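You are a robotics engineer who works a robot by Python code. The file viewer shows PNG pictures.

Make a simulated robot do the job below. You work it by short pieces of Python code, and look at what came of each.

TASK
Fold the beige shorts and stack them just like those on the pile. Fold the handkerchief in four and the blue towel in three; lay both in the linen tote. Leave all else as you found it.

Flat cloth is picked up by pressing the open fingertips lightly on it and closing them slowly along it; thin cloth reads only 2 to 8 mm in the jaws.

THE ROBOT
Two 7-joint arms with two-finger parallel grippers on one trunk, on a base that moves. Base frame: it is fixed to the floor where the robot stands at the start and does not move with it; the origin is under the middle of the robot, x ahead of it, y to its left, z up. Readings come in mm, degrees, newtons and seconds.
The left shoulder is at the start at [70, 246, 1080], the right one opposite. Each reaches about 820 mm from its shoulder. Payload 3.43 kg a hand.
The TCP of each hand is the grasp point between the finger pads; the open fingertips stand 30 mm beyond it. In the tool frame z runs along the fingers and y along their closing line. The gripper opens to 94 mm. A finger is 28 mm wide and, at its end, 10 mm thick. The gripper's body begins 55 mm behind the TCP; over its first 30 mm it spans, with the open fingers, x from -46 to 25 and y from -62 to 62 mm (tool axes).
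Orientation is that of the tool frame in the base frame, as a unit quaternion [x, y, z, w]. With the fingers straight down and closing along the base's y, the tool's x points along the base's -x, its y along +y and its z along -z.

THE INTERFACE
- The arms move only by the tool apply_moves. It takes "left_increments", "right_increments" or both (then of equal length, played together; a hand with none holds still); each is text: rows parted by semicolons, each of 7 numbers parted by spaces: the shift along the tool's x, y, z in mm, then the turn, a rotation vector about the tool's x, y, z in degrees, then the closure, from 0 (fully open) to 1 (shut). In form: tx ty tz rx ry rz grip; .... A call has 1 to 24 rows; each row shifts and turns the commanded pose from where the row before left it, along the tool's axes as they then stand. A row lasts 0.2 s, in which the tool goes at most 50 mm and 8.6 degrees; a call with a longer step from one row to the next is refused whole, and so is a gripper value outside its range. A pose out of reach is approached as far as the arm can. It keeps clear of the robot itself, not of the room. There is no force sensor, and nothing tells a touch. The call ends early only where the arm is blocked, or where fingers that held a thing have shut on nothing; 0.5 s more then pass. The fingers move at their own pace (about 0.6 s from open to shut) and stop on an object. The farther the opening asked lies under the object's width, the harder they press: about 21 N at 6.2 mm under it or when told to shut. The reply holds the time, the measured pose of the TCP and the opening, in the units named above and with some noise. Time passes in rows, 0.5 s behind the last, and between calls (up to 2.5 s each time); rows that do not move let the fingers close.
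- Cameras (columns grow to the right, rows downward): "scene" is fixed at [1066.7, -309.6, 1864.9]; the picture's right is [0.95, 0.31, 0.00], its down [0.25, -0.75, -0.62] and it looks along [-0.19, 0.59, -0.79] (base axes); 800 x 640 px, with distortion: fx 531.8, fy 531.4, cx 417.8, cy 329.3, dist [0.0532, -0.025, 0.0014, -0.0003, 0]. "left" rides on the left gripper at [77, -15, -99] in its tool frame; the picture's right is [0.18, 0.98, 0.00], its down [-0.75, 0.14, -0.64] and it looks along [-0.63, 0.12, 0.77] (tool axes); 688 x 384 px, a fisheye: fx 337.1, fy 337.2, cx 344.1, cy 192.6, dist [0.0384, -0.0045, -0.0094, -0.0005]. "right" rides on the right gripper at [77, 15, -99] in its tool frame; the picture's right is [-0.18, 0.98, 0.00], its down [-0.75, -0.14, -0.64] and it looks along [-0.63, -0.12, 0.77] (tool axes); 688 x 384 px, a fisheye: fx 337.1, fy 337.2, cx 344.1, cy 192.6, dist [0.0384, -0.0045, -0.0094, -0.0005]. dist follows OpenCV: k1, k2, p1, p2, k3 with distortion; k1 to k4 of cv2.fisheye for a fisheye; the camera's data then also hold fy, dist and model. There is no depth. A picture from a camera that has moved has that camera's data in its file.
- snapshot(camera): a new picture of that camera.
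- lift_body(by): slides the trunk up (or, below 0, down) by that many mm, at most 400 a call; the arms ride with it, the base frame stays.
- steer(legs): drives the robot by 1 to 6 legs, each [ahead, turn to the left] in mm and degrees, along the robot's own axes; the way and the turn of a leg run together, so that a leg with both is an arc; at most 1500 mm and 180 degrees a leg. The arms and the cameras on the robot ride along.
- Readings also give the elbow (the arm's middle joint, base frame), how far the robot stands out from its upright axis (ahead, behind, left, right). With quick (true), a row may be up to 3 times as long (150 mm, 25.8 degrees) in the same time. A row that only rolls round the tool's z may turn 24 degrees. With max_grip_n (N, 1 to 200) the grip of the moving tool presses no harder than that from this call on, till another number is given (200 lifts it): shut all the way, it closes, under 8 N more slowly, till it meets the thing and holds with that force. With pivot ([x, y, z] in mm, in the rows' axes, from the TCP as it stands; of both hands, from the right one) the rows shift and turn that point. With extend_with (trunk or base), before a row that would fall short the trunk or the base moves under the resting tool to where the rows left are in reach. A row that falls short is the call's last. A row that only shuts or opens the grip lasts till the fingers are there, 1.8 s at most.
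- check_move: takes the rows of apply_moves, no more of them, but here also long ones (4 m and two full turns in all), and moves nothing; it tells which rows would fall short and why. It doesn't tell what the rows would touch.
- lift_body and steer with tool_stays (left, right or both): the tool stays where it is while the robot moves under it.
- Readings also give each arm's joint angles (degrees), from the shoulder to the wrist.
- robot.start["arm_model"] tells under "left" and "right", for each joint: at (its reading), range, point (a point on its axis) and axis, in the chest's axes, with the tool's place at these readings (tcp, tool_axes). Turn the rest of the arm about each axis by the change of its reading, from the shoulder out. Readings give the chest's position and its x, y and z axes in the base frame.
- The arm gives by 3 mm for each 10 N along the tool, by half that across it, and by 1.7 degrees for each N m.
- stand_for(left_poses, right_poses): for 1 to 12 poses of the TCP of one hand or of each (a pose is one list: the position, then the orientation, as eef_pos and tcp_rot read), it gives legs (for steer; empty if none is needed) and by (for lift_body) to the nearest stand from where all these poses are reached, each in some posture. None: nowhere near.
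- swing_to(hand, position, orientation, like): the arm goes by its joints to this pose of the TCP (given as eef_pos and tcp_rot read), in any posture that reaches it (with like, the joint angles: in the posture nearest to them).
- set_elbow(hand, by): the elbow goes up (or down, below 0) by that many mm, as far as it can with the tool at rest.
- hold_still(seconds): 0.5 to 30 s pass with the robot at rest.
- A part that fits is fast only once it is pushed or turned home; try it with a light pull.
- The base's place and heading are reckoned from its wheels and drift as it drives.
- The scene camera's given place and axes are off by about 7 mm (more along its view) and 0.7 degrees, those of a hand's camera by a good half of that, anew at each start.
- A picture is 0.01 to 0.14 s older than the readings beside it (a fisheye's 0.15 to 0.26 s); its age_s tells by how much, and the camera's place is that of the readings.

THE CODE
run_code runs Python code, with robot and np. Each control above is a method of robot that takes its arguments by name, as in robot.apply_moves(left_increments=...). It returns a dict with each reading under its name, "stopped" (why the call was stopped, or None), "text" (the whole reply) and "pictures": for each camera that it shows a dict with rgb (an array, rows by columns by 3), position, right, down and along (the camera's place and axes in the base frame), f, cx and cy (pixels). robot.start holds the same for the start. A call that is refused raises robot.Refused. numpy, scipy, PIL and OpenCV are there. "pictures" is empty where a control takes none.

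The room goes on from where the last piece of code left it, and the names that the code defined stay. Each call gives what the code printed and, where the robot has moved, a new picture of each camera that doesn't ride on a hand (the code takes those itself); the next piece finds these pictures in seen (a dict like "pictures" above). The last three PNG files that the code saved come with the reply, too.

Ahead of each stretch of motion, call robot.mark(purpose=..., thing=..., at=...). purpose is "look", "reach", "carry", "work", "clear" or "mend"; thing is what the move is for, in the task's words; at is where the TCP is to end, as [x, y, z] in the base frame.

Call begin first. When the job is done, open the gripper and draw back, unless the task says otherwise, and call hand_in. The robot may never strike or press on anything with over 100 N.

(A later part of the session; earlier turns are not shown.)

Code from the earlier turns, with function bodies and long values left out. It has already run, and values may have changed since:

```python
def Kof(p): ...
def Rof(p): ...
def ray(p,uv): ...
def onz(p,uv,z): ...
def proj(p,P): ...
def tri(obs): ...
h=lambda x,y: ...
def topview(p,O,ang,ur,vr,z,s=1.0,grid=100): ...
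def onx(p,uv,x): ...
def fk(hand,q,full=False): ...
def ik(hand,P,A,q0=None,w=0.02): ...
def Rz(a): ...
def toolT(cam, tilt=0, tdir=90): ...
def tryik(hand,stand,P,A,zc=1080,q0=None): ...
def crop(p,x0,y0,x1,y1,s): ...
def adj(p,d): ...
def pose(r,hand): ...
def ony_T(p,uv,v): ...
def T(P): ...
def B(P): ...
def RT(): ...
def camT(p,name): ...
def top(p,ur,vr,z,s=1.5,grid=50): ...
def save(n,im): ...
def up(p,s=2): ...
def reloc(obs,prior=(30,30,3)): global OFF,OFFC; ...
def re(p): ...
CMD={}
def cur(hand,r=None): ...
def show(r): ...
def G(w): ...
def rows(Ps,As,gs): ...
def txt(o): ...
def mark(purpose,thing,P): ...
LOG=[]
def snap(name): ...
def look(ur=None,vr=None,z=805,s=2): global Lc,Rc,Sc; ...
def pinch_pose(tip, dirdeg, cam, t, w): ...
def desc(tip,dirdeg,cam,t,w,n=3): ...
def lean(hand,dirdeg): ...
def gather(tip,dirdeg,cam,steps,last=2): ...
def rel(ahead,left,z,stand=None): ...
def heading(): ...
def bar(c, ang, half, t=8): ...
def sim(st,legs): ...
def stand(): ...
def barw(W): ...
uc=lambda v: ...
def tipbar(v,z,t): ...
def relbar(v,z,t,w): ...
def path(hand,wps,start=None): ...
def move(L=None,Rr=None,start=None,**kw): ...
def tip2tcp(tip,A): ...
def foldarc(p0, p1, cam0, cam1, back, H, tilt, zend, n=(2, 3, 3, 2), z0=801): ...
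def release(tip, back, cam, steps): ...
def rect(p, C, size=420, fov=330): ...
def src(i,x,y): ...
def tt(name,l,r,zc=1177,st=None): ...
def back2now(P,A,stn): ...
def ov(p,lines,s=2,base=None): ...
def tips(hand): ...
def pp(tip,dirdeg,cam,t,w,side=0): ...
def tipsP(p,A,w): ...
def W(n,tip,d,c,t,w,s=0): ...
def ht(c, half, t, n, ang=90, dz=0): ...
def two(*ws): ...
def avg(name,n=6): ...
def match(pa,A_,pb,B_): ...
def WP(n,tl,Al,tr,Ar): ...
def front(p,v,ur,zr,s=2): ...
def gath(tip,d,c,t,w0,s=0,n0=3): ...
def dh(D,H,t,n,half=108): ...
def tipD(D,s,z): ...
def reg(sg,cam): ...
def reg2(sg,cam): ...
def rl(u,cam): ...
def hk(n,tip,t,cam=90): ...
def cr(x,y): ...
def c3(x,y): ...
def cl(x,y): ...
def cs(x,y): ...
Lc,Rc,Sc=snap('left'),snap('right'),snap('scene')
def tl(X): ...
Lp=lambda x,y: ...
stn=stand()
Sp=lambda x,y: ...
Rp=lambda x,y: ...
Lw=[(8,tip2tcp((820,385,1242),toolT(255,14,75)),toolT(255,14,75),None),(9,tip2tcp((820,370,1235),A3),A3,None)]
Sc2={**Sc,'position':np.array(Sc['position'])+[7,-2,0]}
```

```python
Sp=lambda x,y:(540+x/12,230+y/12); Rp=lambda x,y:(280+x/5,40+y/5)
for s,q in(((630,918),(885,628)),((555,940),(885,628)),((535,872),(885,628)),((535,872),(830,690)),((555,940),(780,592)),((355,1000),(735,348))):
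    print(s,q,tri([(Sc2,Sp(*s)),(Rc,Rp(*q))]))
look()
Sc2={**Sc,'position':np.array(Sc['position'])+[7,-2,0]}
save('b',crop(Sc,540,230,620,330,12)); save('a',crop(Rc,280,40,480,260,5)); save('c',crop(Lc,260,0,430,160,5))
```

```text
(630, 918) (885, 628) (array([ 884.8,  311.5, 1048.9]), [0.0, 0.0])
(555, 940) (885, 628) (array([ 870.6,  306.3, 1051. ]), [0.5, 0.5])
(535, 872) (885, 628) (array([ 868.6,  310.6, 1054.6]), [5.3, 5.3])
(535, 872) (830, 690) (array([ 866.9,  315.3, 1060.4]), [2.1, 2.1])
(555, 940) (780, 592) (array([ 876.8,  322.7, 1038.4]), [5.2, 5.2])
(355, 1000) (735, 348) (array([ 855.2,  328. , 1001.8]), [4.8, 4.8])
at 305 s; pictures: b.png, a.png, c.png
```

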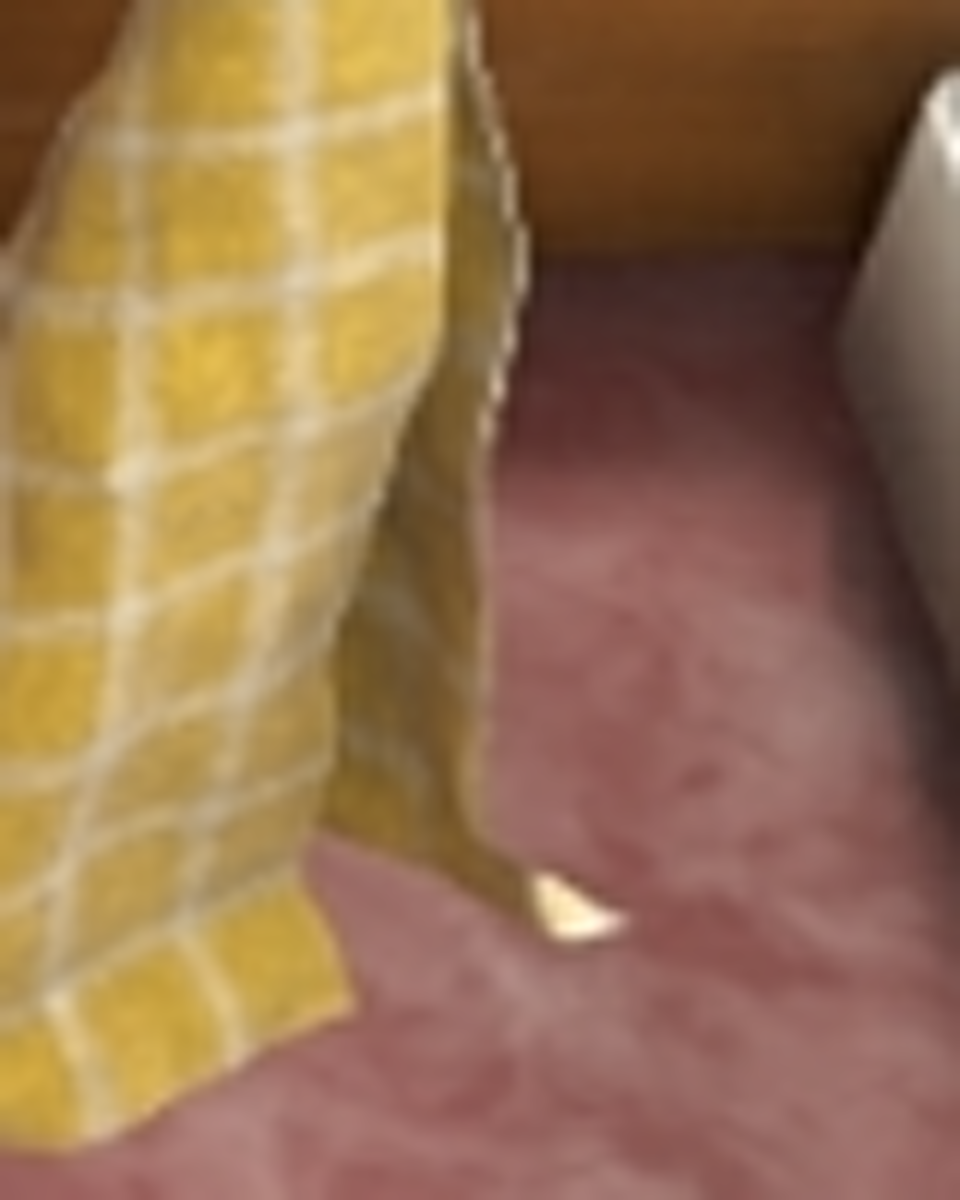

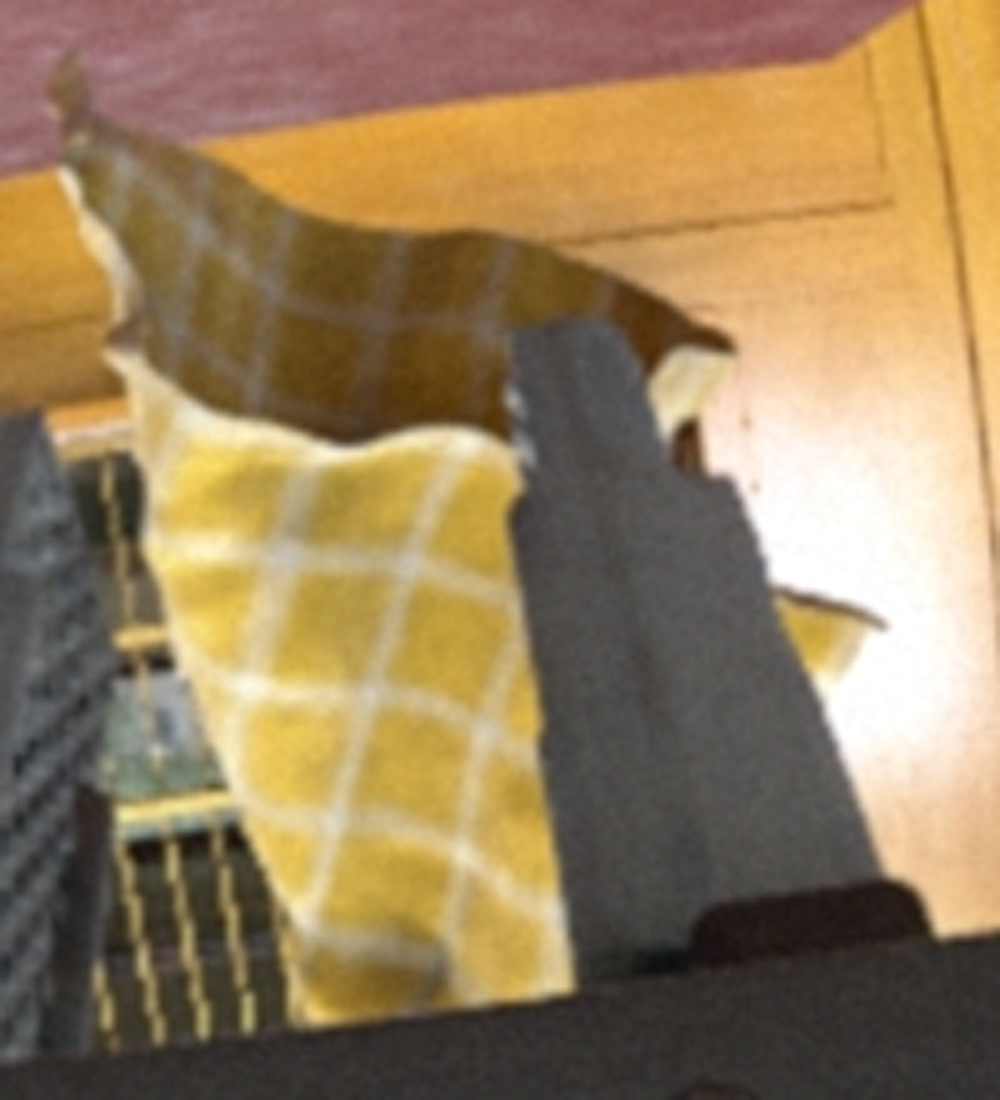

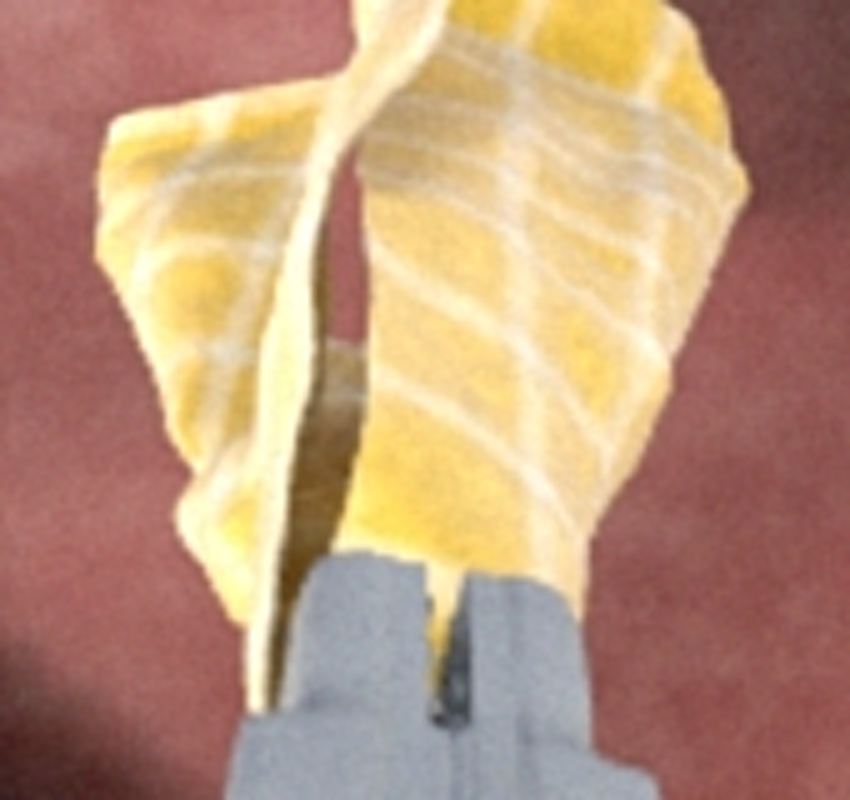

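```python
Lp=lambda x,y:(260+x/5,y/5)
print('lower edge'); match(Rc,np.array([Rp(780,592),Rp(830,600),Rp(510,445),Rp(440,425),Rp(350,447)]),Sc2,np.array([Sp(630,918),Sp(555,940),Sp(430,875),Sp(320,825),Sp(100,740)]))
print('DE edge'); match(Lc,np.array([Lp(300,560),Lp(320,350),Lp(330,190),Lp(370,120),Lp(430,55),Lp(448,5)]),Sc2,np.array([Sp(470,0),Sp(525,260),Sp(490,420),Sp(490,700),Sp(480,830),Sp(535,872),Sp(630,918)]))
print('A',tri([(Sc2,Sp(355,1000)),(Rc,Rp(660,375))]))
print(((proj(Lc,[[885,311,1049],[870,315,1050],[855,328,1002]])-[260,0])*5).round())
```

```text
lower edge
[436. 158.] [579. 304.] (array([ 861.2,  322.8, 1043.5]), [0.0, 0.0])
[446. 160.] [583. 307.] (array([ 867.7,  315.4, 1045.2]), [0.2, 0.2])
[382. 129.] [566. 298.] (array([ 852.3,  366.9, 1011.1]), [0.1, 0.1])
[368. 125.] [560. 296.] (array([ 843.6,  378.2, 1005.8]), [0.0, 0.0])
[350. 129.] [548. 292.] (array([ 821.9,  393.4, 1006.5]), [1.7, 1.7])
DE edge
[320. 112.] [579. 230.] (array([ 832.3,  375.5, 1200.1]), [6.6, 6.6])
[324.  70.] [581. 237.] (array([ 841. ,  367.3, 1183.9]), [0.2, 0.2])
[326.  38.] [583. 249.] (array([ 850.3,  359.2, 1159.4]), [0.1, 0.1])
[334.  24.] [582. 259.] (array([ 851.3,  352.6, 1140. ]), [0.0, 0.0])
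[346.  11.] [581. 269.] (array([ 850.7,  342.6, 1125. ]), [0.3, 0.3])
[350.   1.] [581. 276.] (array([ 853. ,  337.2, 1110.4]), [0.3, 0.3])
A (array([ 855.6,  336.9, 1001.2]), [1.9, 1.9])
[[ 442. -266.]
 [ 480. -188.]
 [ 470. -101.]]
at 305 s; pictures: none, as the robot has not moved
```

```python
A4=toolT(345,0,0); Ar2=toolT(-15,74,165)
g=np.array([878,383,1008.]); pre=g-68*Ar2[:,2]
QQ={'left':np.array([159,17,55,89,9,-112,119.]),'right':np.array([89,80,82,124,-24,-53,-56.])}
tt('x',((821,395,1190),A4),(pre,Ar2),1160,stn)
Lw=[(8,tip2tcp((821,395,1190),A4),A4,None)]; Rw=[(8,tip2tcp(pre,Ar2),Ar2,50)]
mark('reach','handkerchief corner',Rw[-1][1])
r=move(Lw,Rw,start='cmd')
```

```text
x          l [160, 10, 44, 90, 10, -99, 141] e0.0 el[635, 116, 1425]  r [85, 83, 77, 141, -38, -13, -61] e17.4 el[1441, 185, 1148]
Traceback (most recent call last):
  File "code159", line 7, in <module>
    r=move(Lw,Rw,start='cmd')
  File "code53", line 25, in move
    return _move(W['left'],W['right'],start=start,**kw)
  File "code24", line 11, in move
    if 'every row is in reach' not in c and not force: raise RuntimeError(c)
                                                       ^^^^^^^^^^^^^^^^^^^^^
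RuntimeError: right hand would fall short: row 8 (row 8: joint 4 at its end (1 is at the shoulder); short by 5.0 mm and 2.0 degrees; the last pose is in reach with the trunk moved by 50.0 mm; with extend_with the robot looks for a place from which the rows are in reach)
at 305 s; pictures: scene
```

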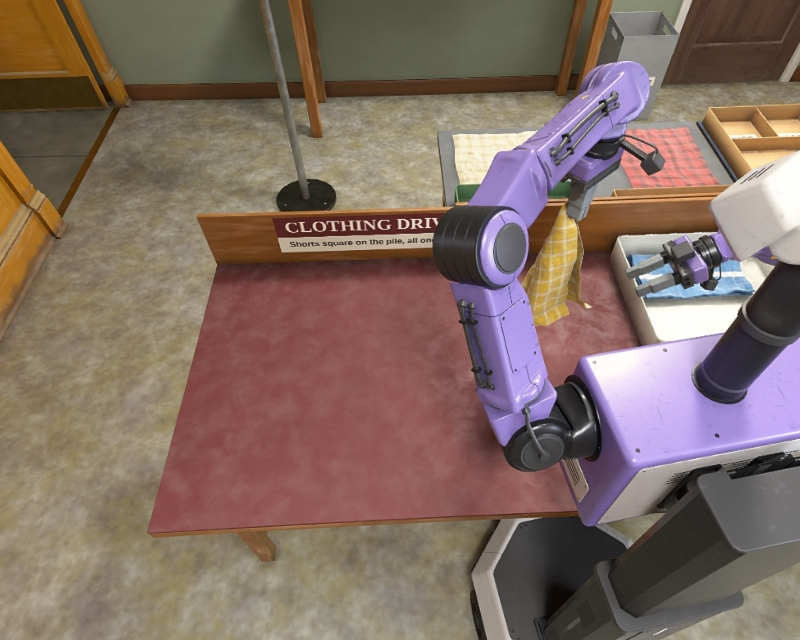

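```python
look()
```

```text
at 305 s; pictures: a.png
```

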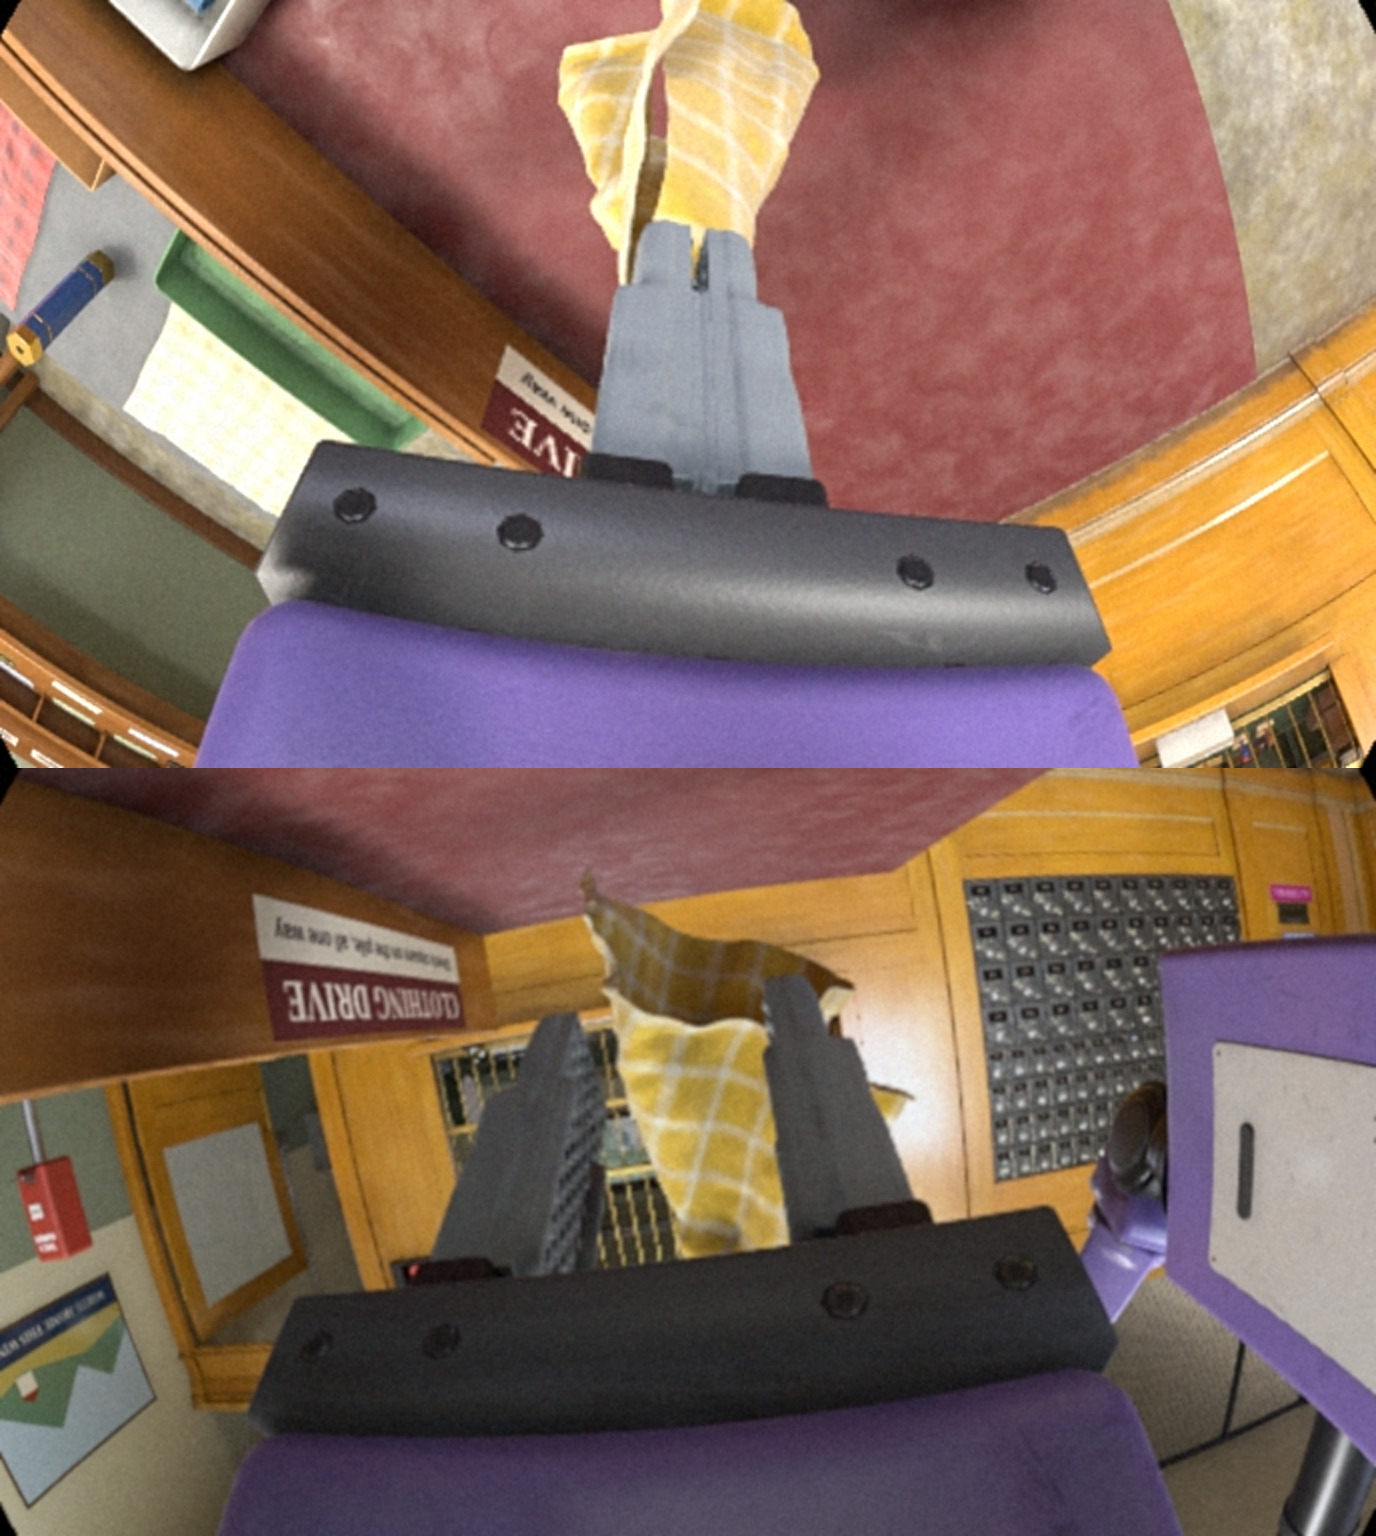

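```python
look()
Sc2={**Sc,'position':np.array(Sc['position'])+[7,-2,0]}
save('b',crop(Sc,540,240,640,340,10)); save('a',crop(Rc,230,0,470,250,5)); save('c',crop(Lc,240,0,440,160,5))
```

```text
at 305 s; pictures: b.png, a.png, c.png
```

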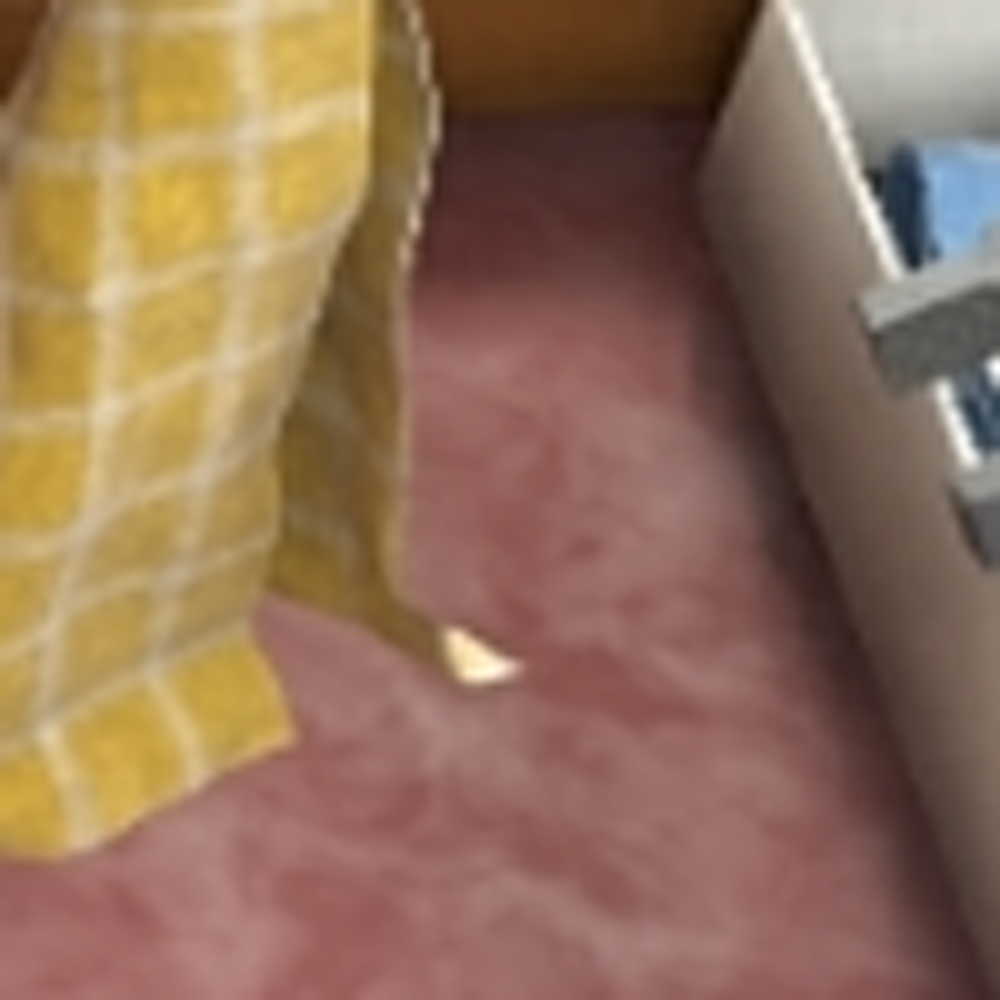

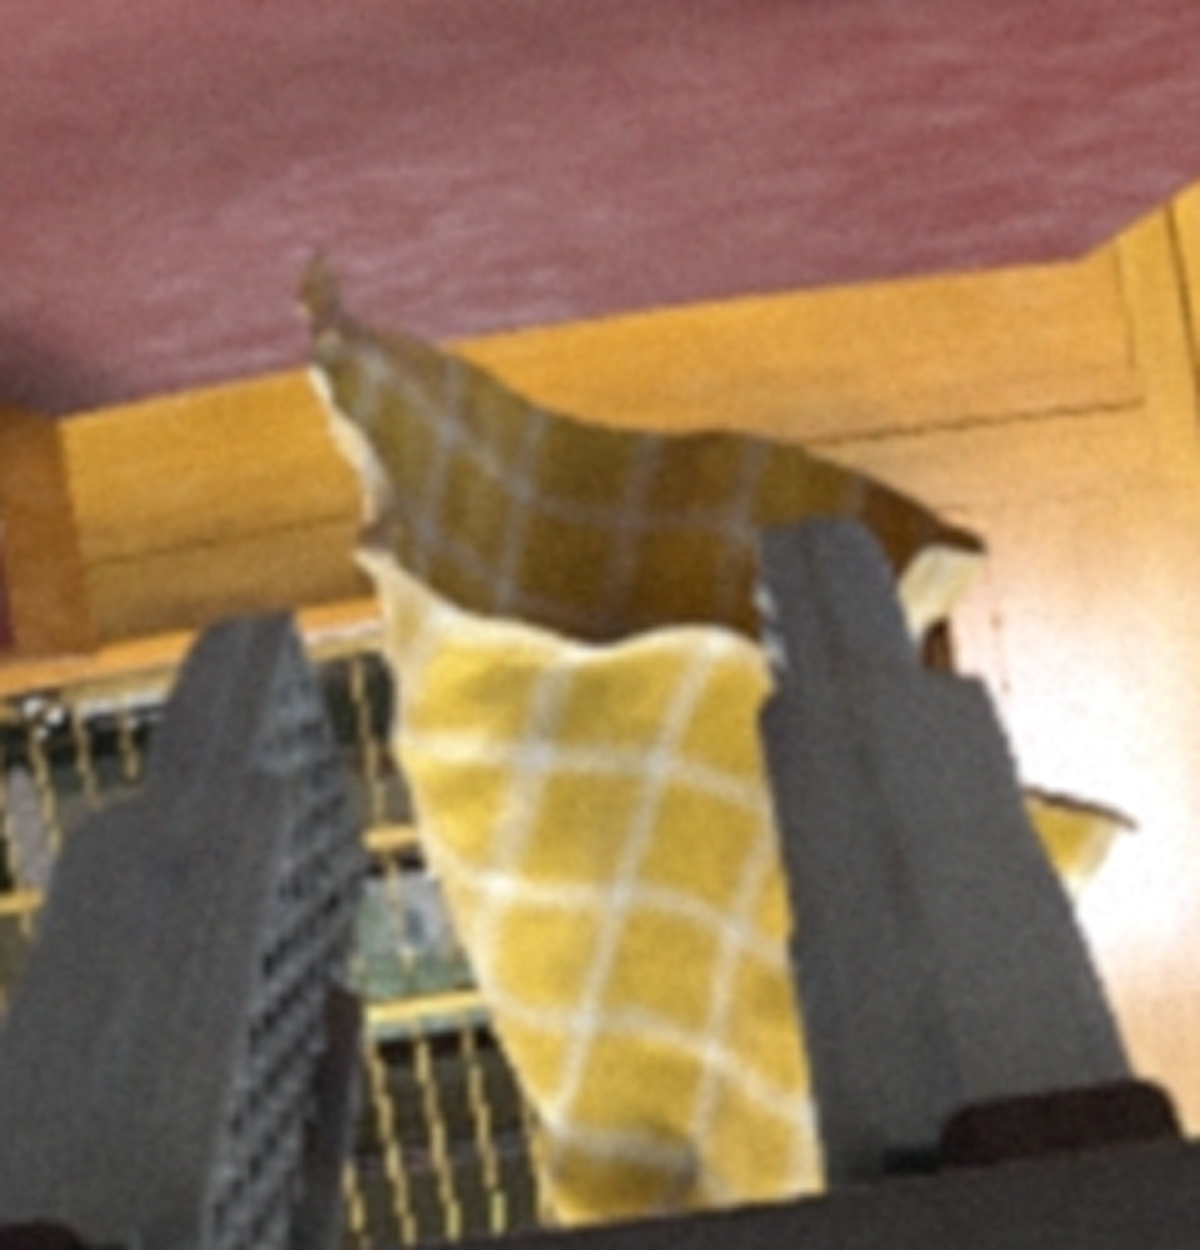

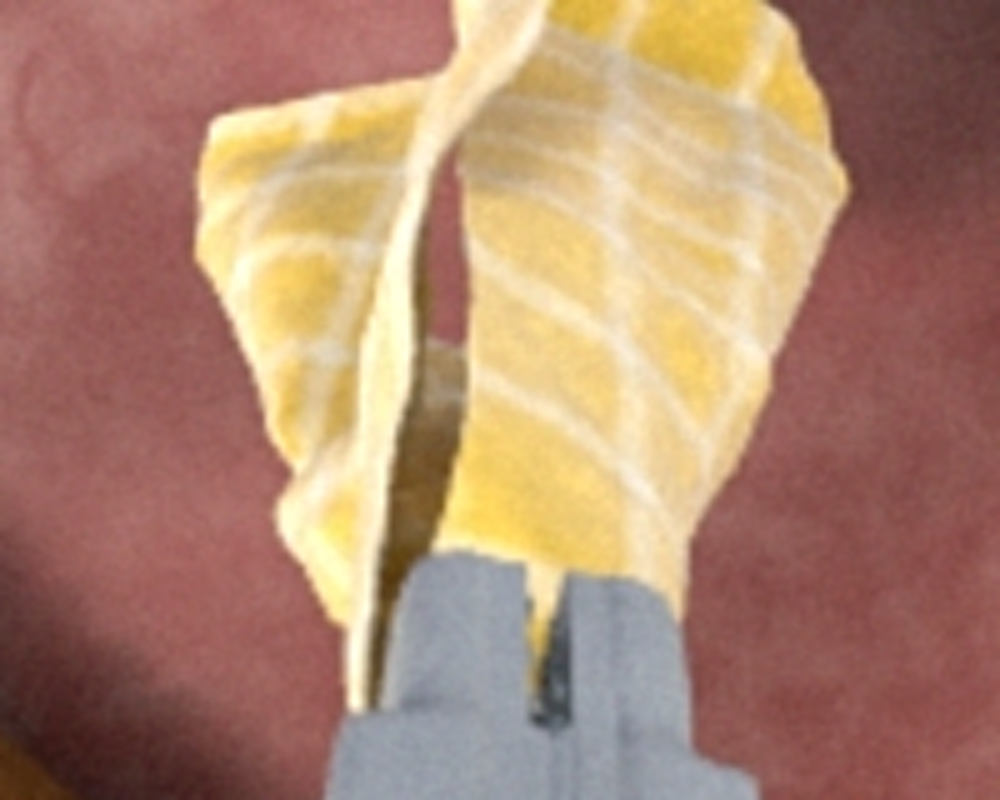

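```python
Dn=np.array([750,420,1170.]); g=Dn+[57,-12,-182]; pre=g-68*Ar2[:,2]
QQ={'left':np.array([159,17,55,89,9,-112,119.]),'right':np.array([89,80,82,124,-24,-53,-56.])}
tt('x',(Dn,A4),(pre,Ar2),1160,stn); tt('x',(Dn,A4),(g,Ar2),1160,stn)
Lw=[(10,tip2tcp(Dn,A4),A4,None)]; Rw=[(10,tip2tcp(pre,Ar2),Ar2,50)]
mark('reach','handkerchief corner',Rw[-1][1])
r=move(Lw,Rw,start='cmd')
```

```text
x          l [157, 18, 40, 92, 2, -98, 135] e0.0 el[595, 123, 1411]  r [101, 62, 59, 136, -27, 10, -77] e0.0 el[1386, 274, 1177]
x          l [157, 18, 40, 92, 2, -98, 135] e0.0 el[594, 123, 1411]  r [96, 46, 64, 127, -28, 18, -77] e0.0 el[1324, 326, 1168]
t 308.5 stopped None base [936.9 -26.9] 98.7 chest z 1160.9
  left [ 751.1  418.6 1201.1] z-axis [0.0, 0.01, -1.0] cam -15 w 1.9 q [157, 18, 40, 92, 2, -98, 135] elb [ 595.  121. 1412.]
  right [ 899.3  383.1 1015.6] z-axis [-0.93, 0.25, -0.28] cam -14 w 50.2 q [122, 50, 38, 136, -64, 22, -36] elb [1355.  287. 1248.]
  err left [ 1.1 -1.4  1.1] 0.4
  err right [ 1.3 -0.5  0.6] 0.3
at 309 s; pictures: scene
```

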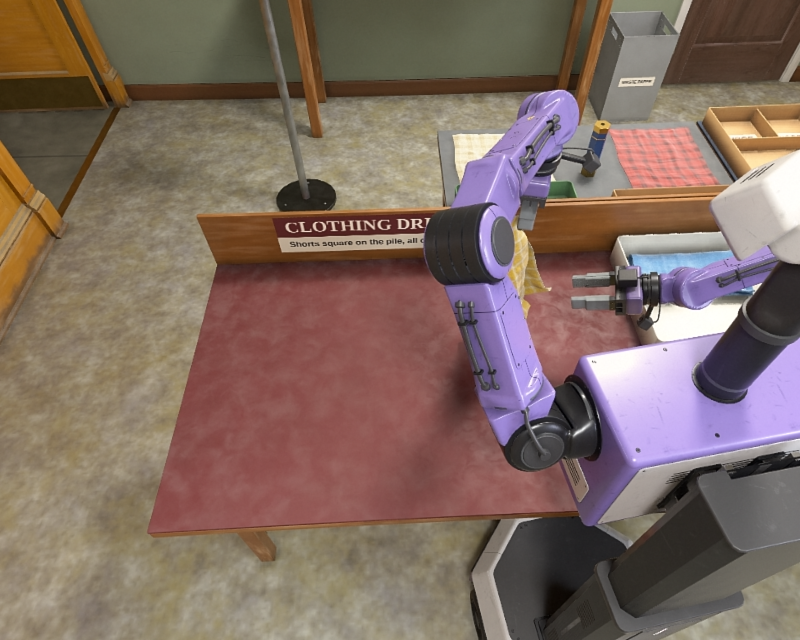

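```python
Sc=snap('scene'); print('ok')
```

```text
ok
at 311 s; pictures: none, as the robot has not moved
```

```python
look()
Sc2={**Sc,'position':np.array(Sc['position'])+[7,-2,0]}
save('b',crop(Sc,500,230,600,330,10)); save('a',crop(Rc,230,0,470,250,5)); save('c',crop(Lc,240,0,440,160,5))
```

```text
at 311 s; pictures: b.png, a.png, c.png
```

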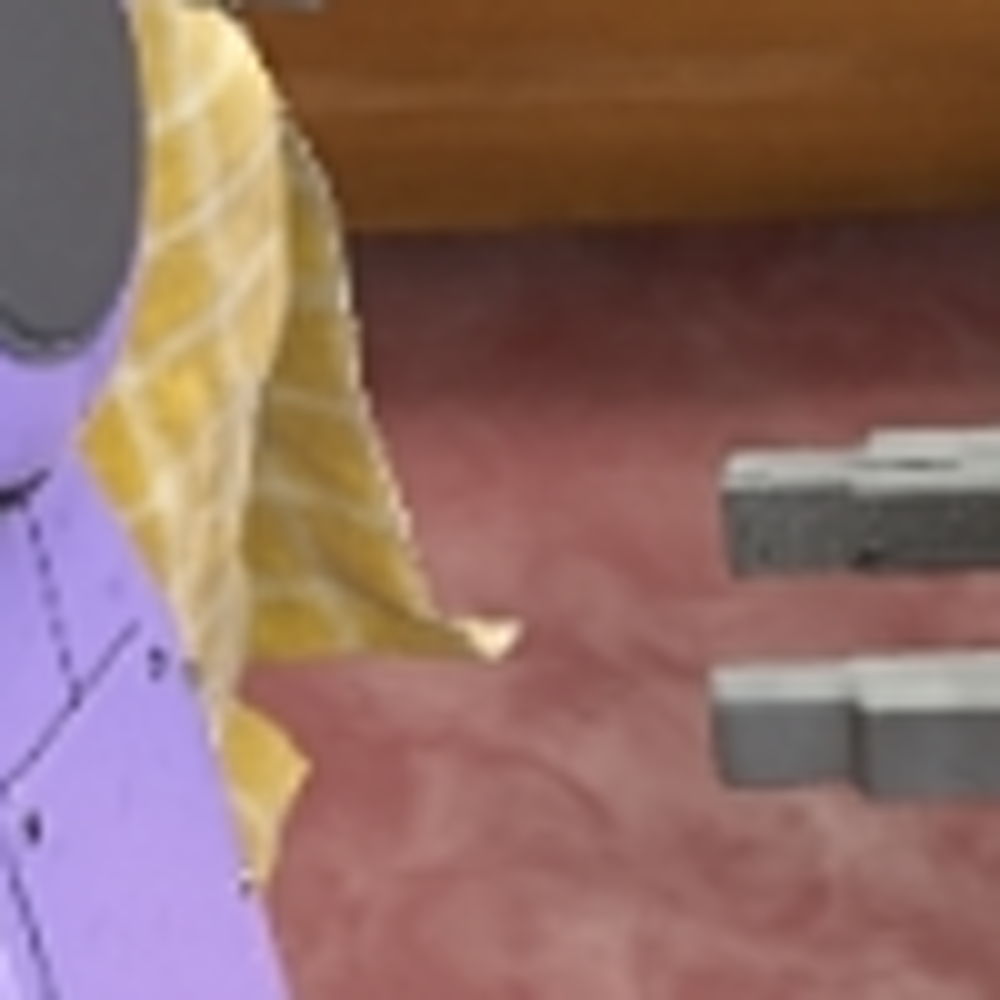

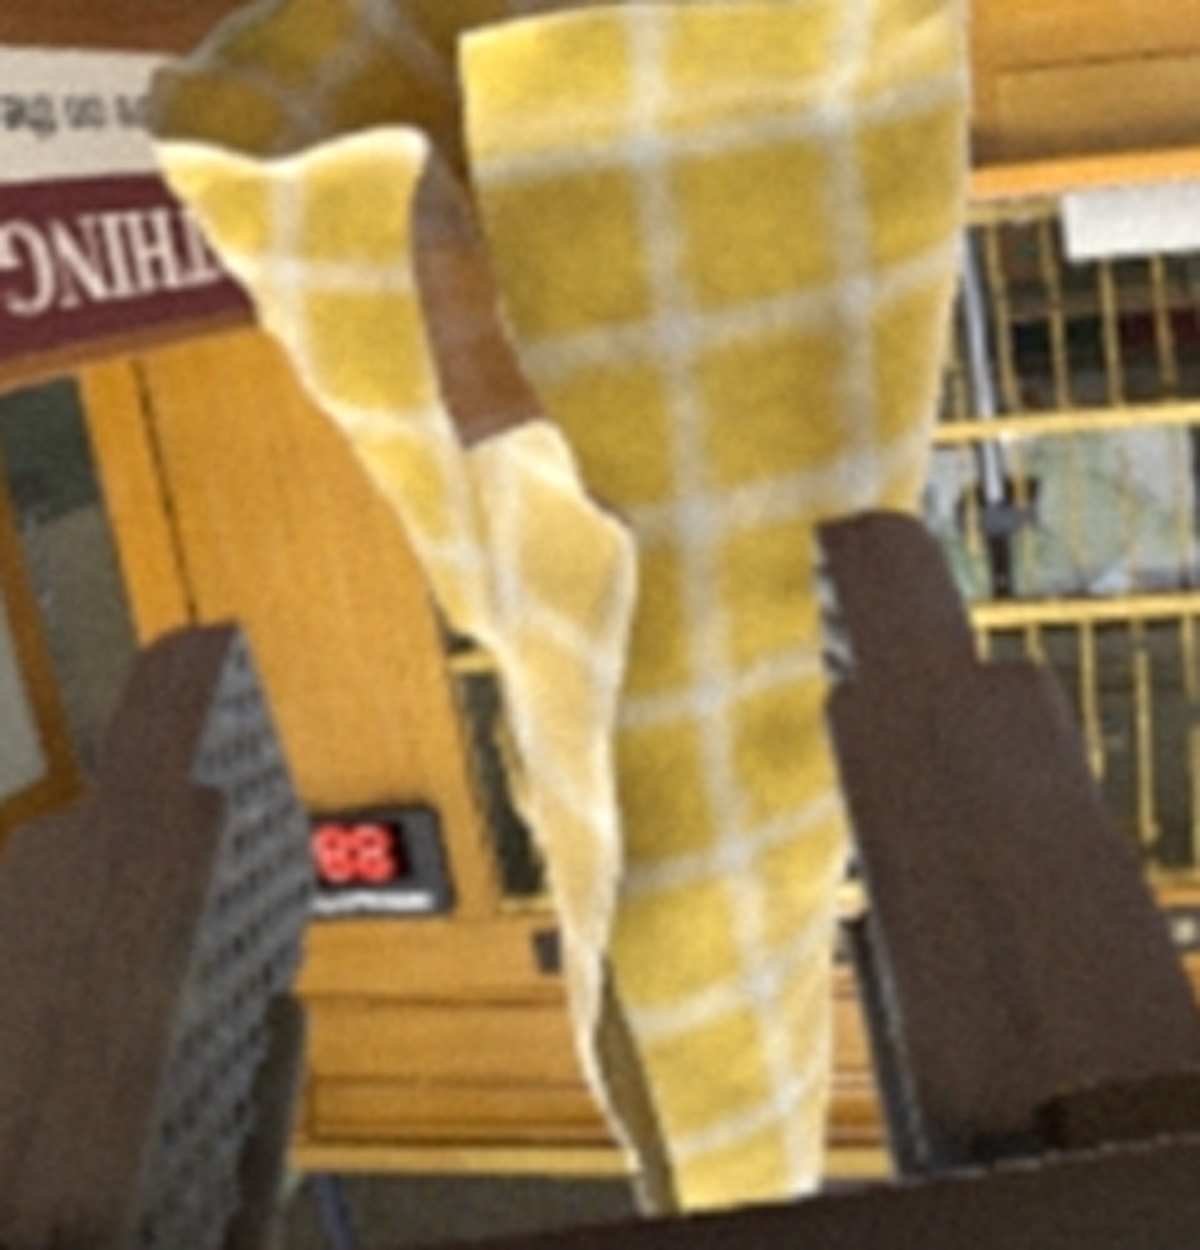

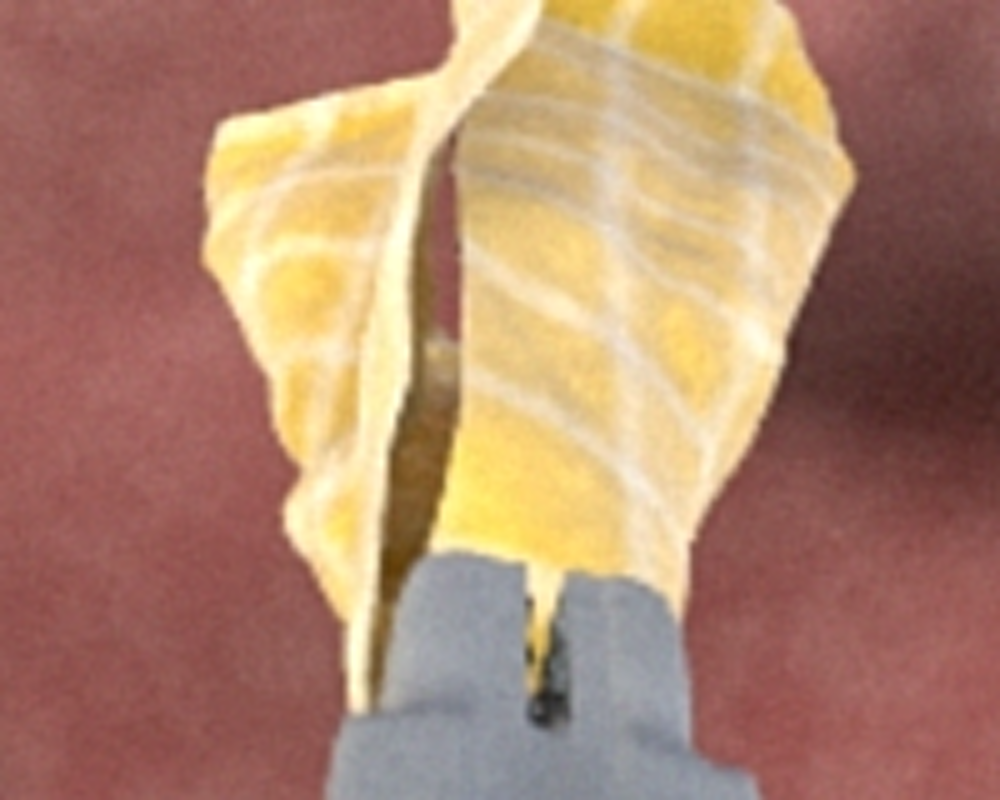

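```python
P0,A0=cur('right'); tip0=P0+30*A0[:,2]
Sp=lambda x,y:(500+x/10,230+y/10); Rp=lambda x,y:(230+x/5,y/5); Lp=lambda x,y:(240+x/5,y/5)
for y in(-25,25,35):
  for x in(-10,10): print(y,x,((proj(Sc2,tip0+y*A0[:,1]+x*A0[:,0])-[500,230])*10).round(),((proj(Rc,tip0+y*A0[:,1]+x*A0[:,0])-[230,0])*5).round())
def mt(pa,A_,pb,B_,inv):
    Bd=np.vstack([np.linspace(B_[i],B_[i+1],20) for i in range(len(B_)-1)])
    for a in A_:
        res=[tri([(pa,a),(pb,b)]) for b in Bd]; k=int(np.argmin([x[1][0] for x in res])); print(inv(a),res[k][0].round(),res[k][1][0],'tool',tl(res[k][0]))
inv=lambda a:((np.array(a)-[230,0])*5).round()
for q,s in(((467,450),(522,625)),((548,422),(497,660)),((632,530),(440,620)),((462,38),(310,768))):
    X,e=tri([(Rc,Rp(*q)),(Sc2,Sp(*s))]); print(q,X.round(),e,tl(X))
print('DE'); mt(Rc,[Rp(590,500),Rp(632,560),Rp(612,700),Rp(618,850)],Sc2,np.array([Sp(497,660),Sp(440,620),Sp(410,530),Sp(360,380),Sp(330,190)]),inv)
print('low'); mt(Rc,[Rp(440,380),Rp(415,250),Rp(425,140),Rp(350,135)],Sc2,np.array([Sp(497,660),Sp(400,650),Sp(250,662),Sp(100,670)]),inv)
print('DA'); mt(Rc,[Rp(475,190),Rp(520,350),Rp(560,430)],Sc2,np.array([Sp(310,768),Sp(240,700),Sp(245,520),Sp(270,380),Sp(290,250)]),inv)
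```

```text
-25 -10 [[721. 490.]] [[319. 836.]]
-25 10 [[727. 554.]] [[262. 661.]]
25 -10 [[711. 663.]] [[832. 759.]]
25 10 [[717. 727.]] [[811. 571.]]
35 -10 [[709. 699.]] [[936. 744.]]
35 10 [[715. 763.]] [[923. 556.]]
(467, 450) [837. 407. 986.] [0.7, 0.7] [10.5 -7.4 41.7]
(548, 422) [831. 400. 984.] [1.2, 1.2] [10.7  2.  46.3]
(632, 530) [ 815.  397. 1000.] [0.8, 0.8] [-9.1  8.5 56. ]
(462, 38) [801. 412. 935.] [1.6, 1.6] [48.8 -2.  91. ]
DE
[590. 500.] [816. 402. 997.] 0.0 tool [-5.5  3.4 57.6]
[632. 560.] [ 812.  399. 1005.] 0.2 tool [-14.3   7.3  57.5]
[612. 700.] [ 803.  408. 1026.] 0.2 tool [-37.4   0.8  62.6]
[618. 850.] [ 793.  414. 1051.] 0.0 tool [-65.1  -2.6  66.9]
low
[440. 380.] [835. 408. 976.] 2.9 tool [18.9 -7.6 47.1]
[415. 250.] [812. 420. 963.] 0.1 tool [ 24.9 -13.   74.9]
[425. 140.] [771. 433. 946.] 0.0 tool [ 29.4 -14.3 121.1]
[350. 135.] [794. 434. 945.] 0.1 tool [ 36.4 -21.6  99.7]
DA
[475. 190.] [783. 422. 955.] 0.2 tool [ 24.2  -7.1 104.2]
[520. 350.] [780. 421. 979.] 0.2 tool [  0.5  -5.2 100.6]
[560. 430.] [777. 418. 992.] 0.3 tool [-12.1  -1.8  98.6]
at 311 s; pictures: none, as the robot has not moved
```

```python
Pc,Ac=CMD['right']
Pg=Pc+Ac@np.array([9,-4,77.])
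mark('reach','handkerchief corner',Pg)
r=move(None,[(5,Pc+Ac@np.array([8,-3,62.]),Ac,50),(2,Pg,Ac,46),(3,None,None,6),(2,None,None,0),(1,None,None,0)],start='cmd')
look()
Sc2={**Sc,'position':np.array(Sc['position'])+[7,-2,0]}
save('b',crop(Sc,500,230,600,330,10)); save('a',crop(Rc,230,0,470,250,5))
```

```text
t 314.6 stopped None base [936.9 -26.9] 98.7 chest z 1160.9
  left [ 751.1  418.6 1201.1] z-axis [-0.0, 0.01, -1.0] cam -15 w 1.9 q [157, 18, 40, 92, 2, -98, 135] elb [ 595.  121. 1412.]
  right [830.7 405.7 986.1] z-axis [-0.93, 0.25, -0.28] cam -14 w 1.9 q [114, 32, 44, 124, -59, 31, -39] elb [1271.  338. 1245.]
  err right [ 0.7 -0.3  1. ] 0.2
at 315 s; pictures: scene, b.png, a.png
```

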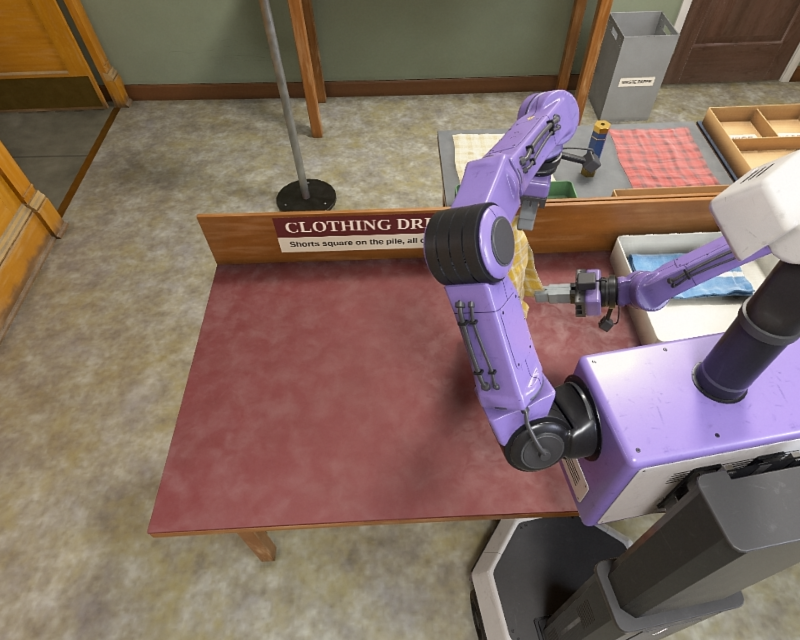

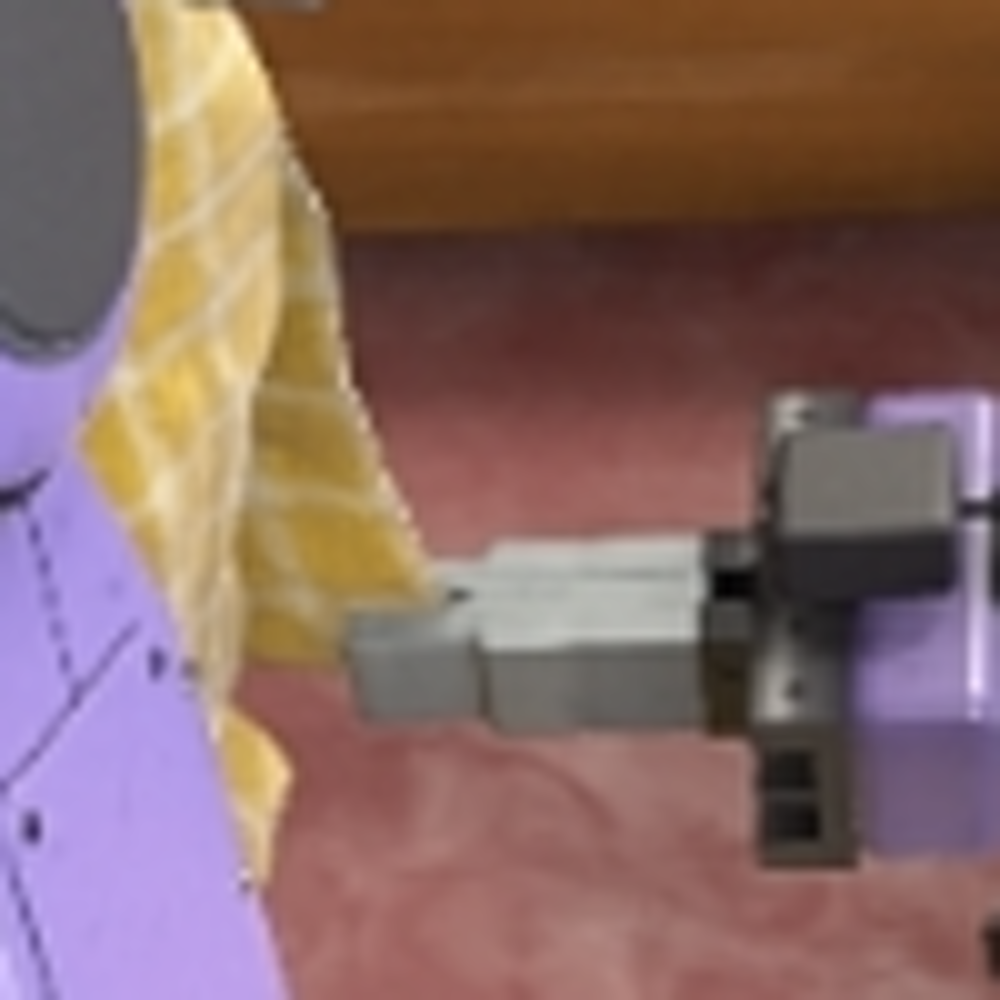

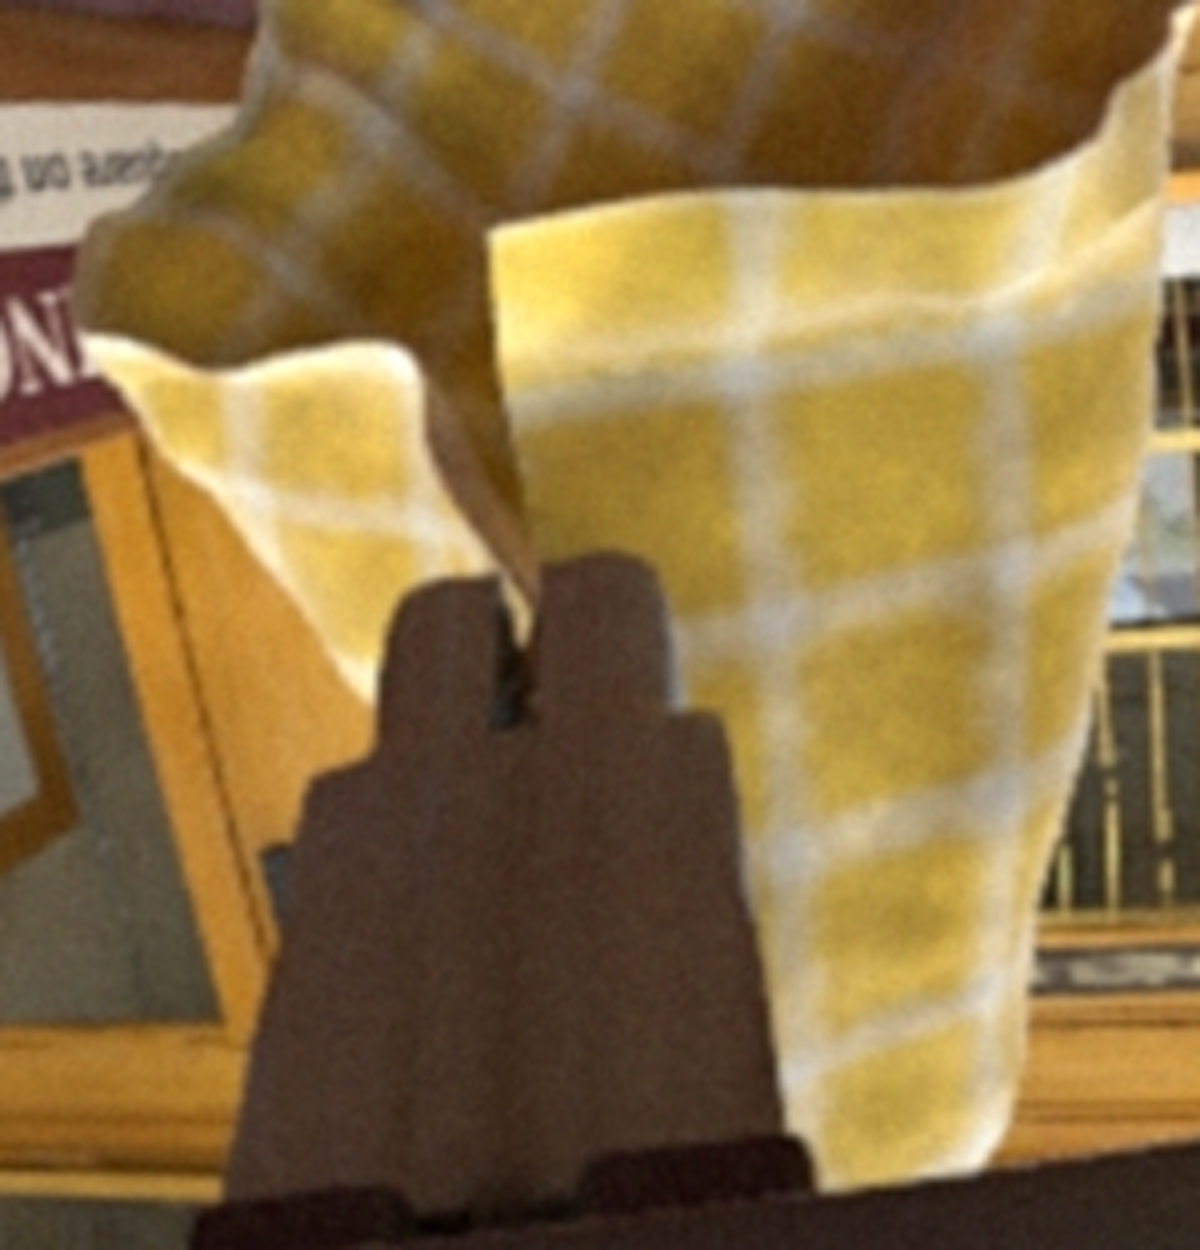

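```python
print(len(LOG)); 
sc=[p for p in LOG if p['model']!='fisheye']; print(len(sc))
save('a',top(sc[0],(0,1500),(0,720),803,1))
```

```text
257
85
at 315 s; pictures: a.png
```

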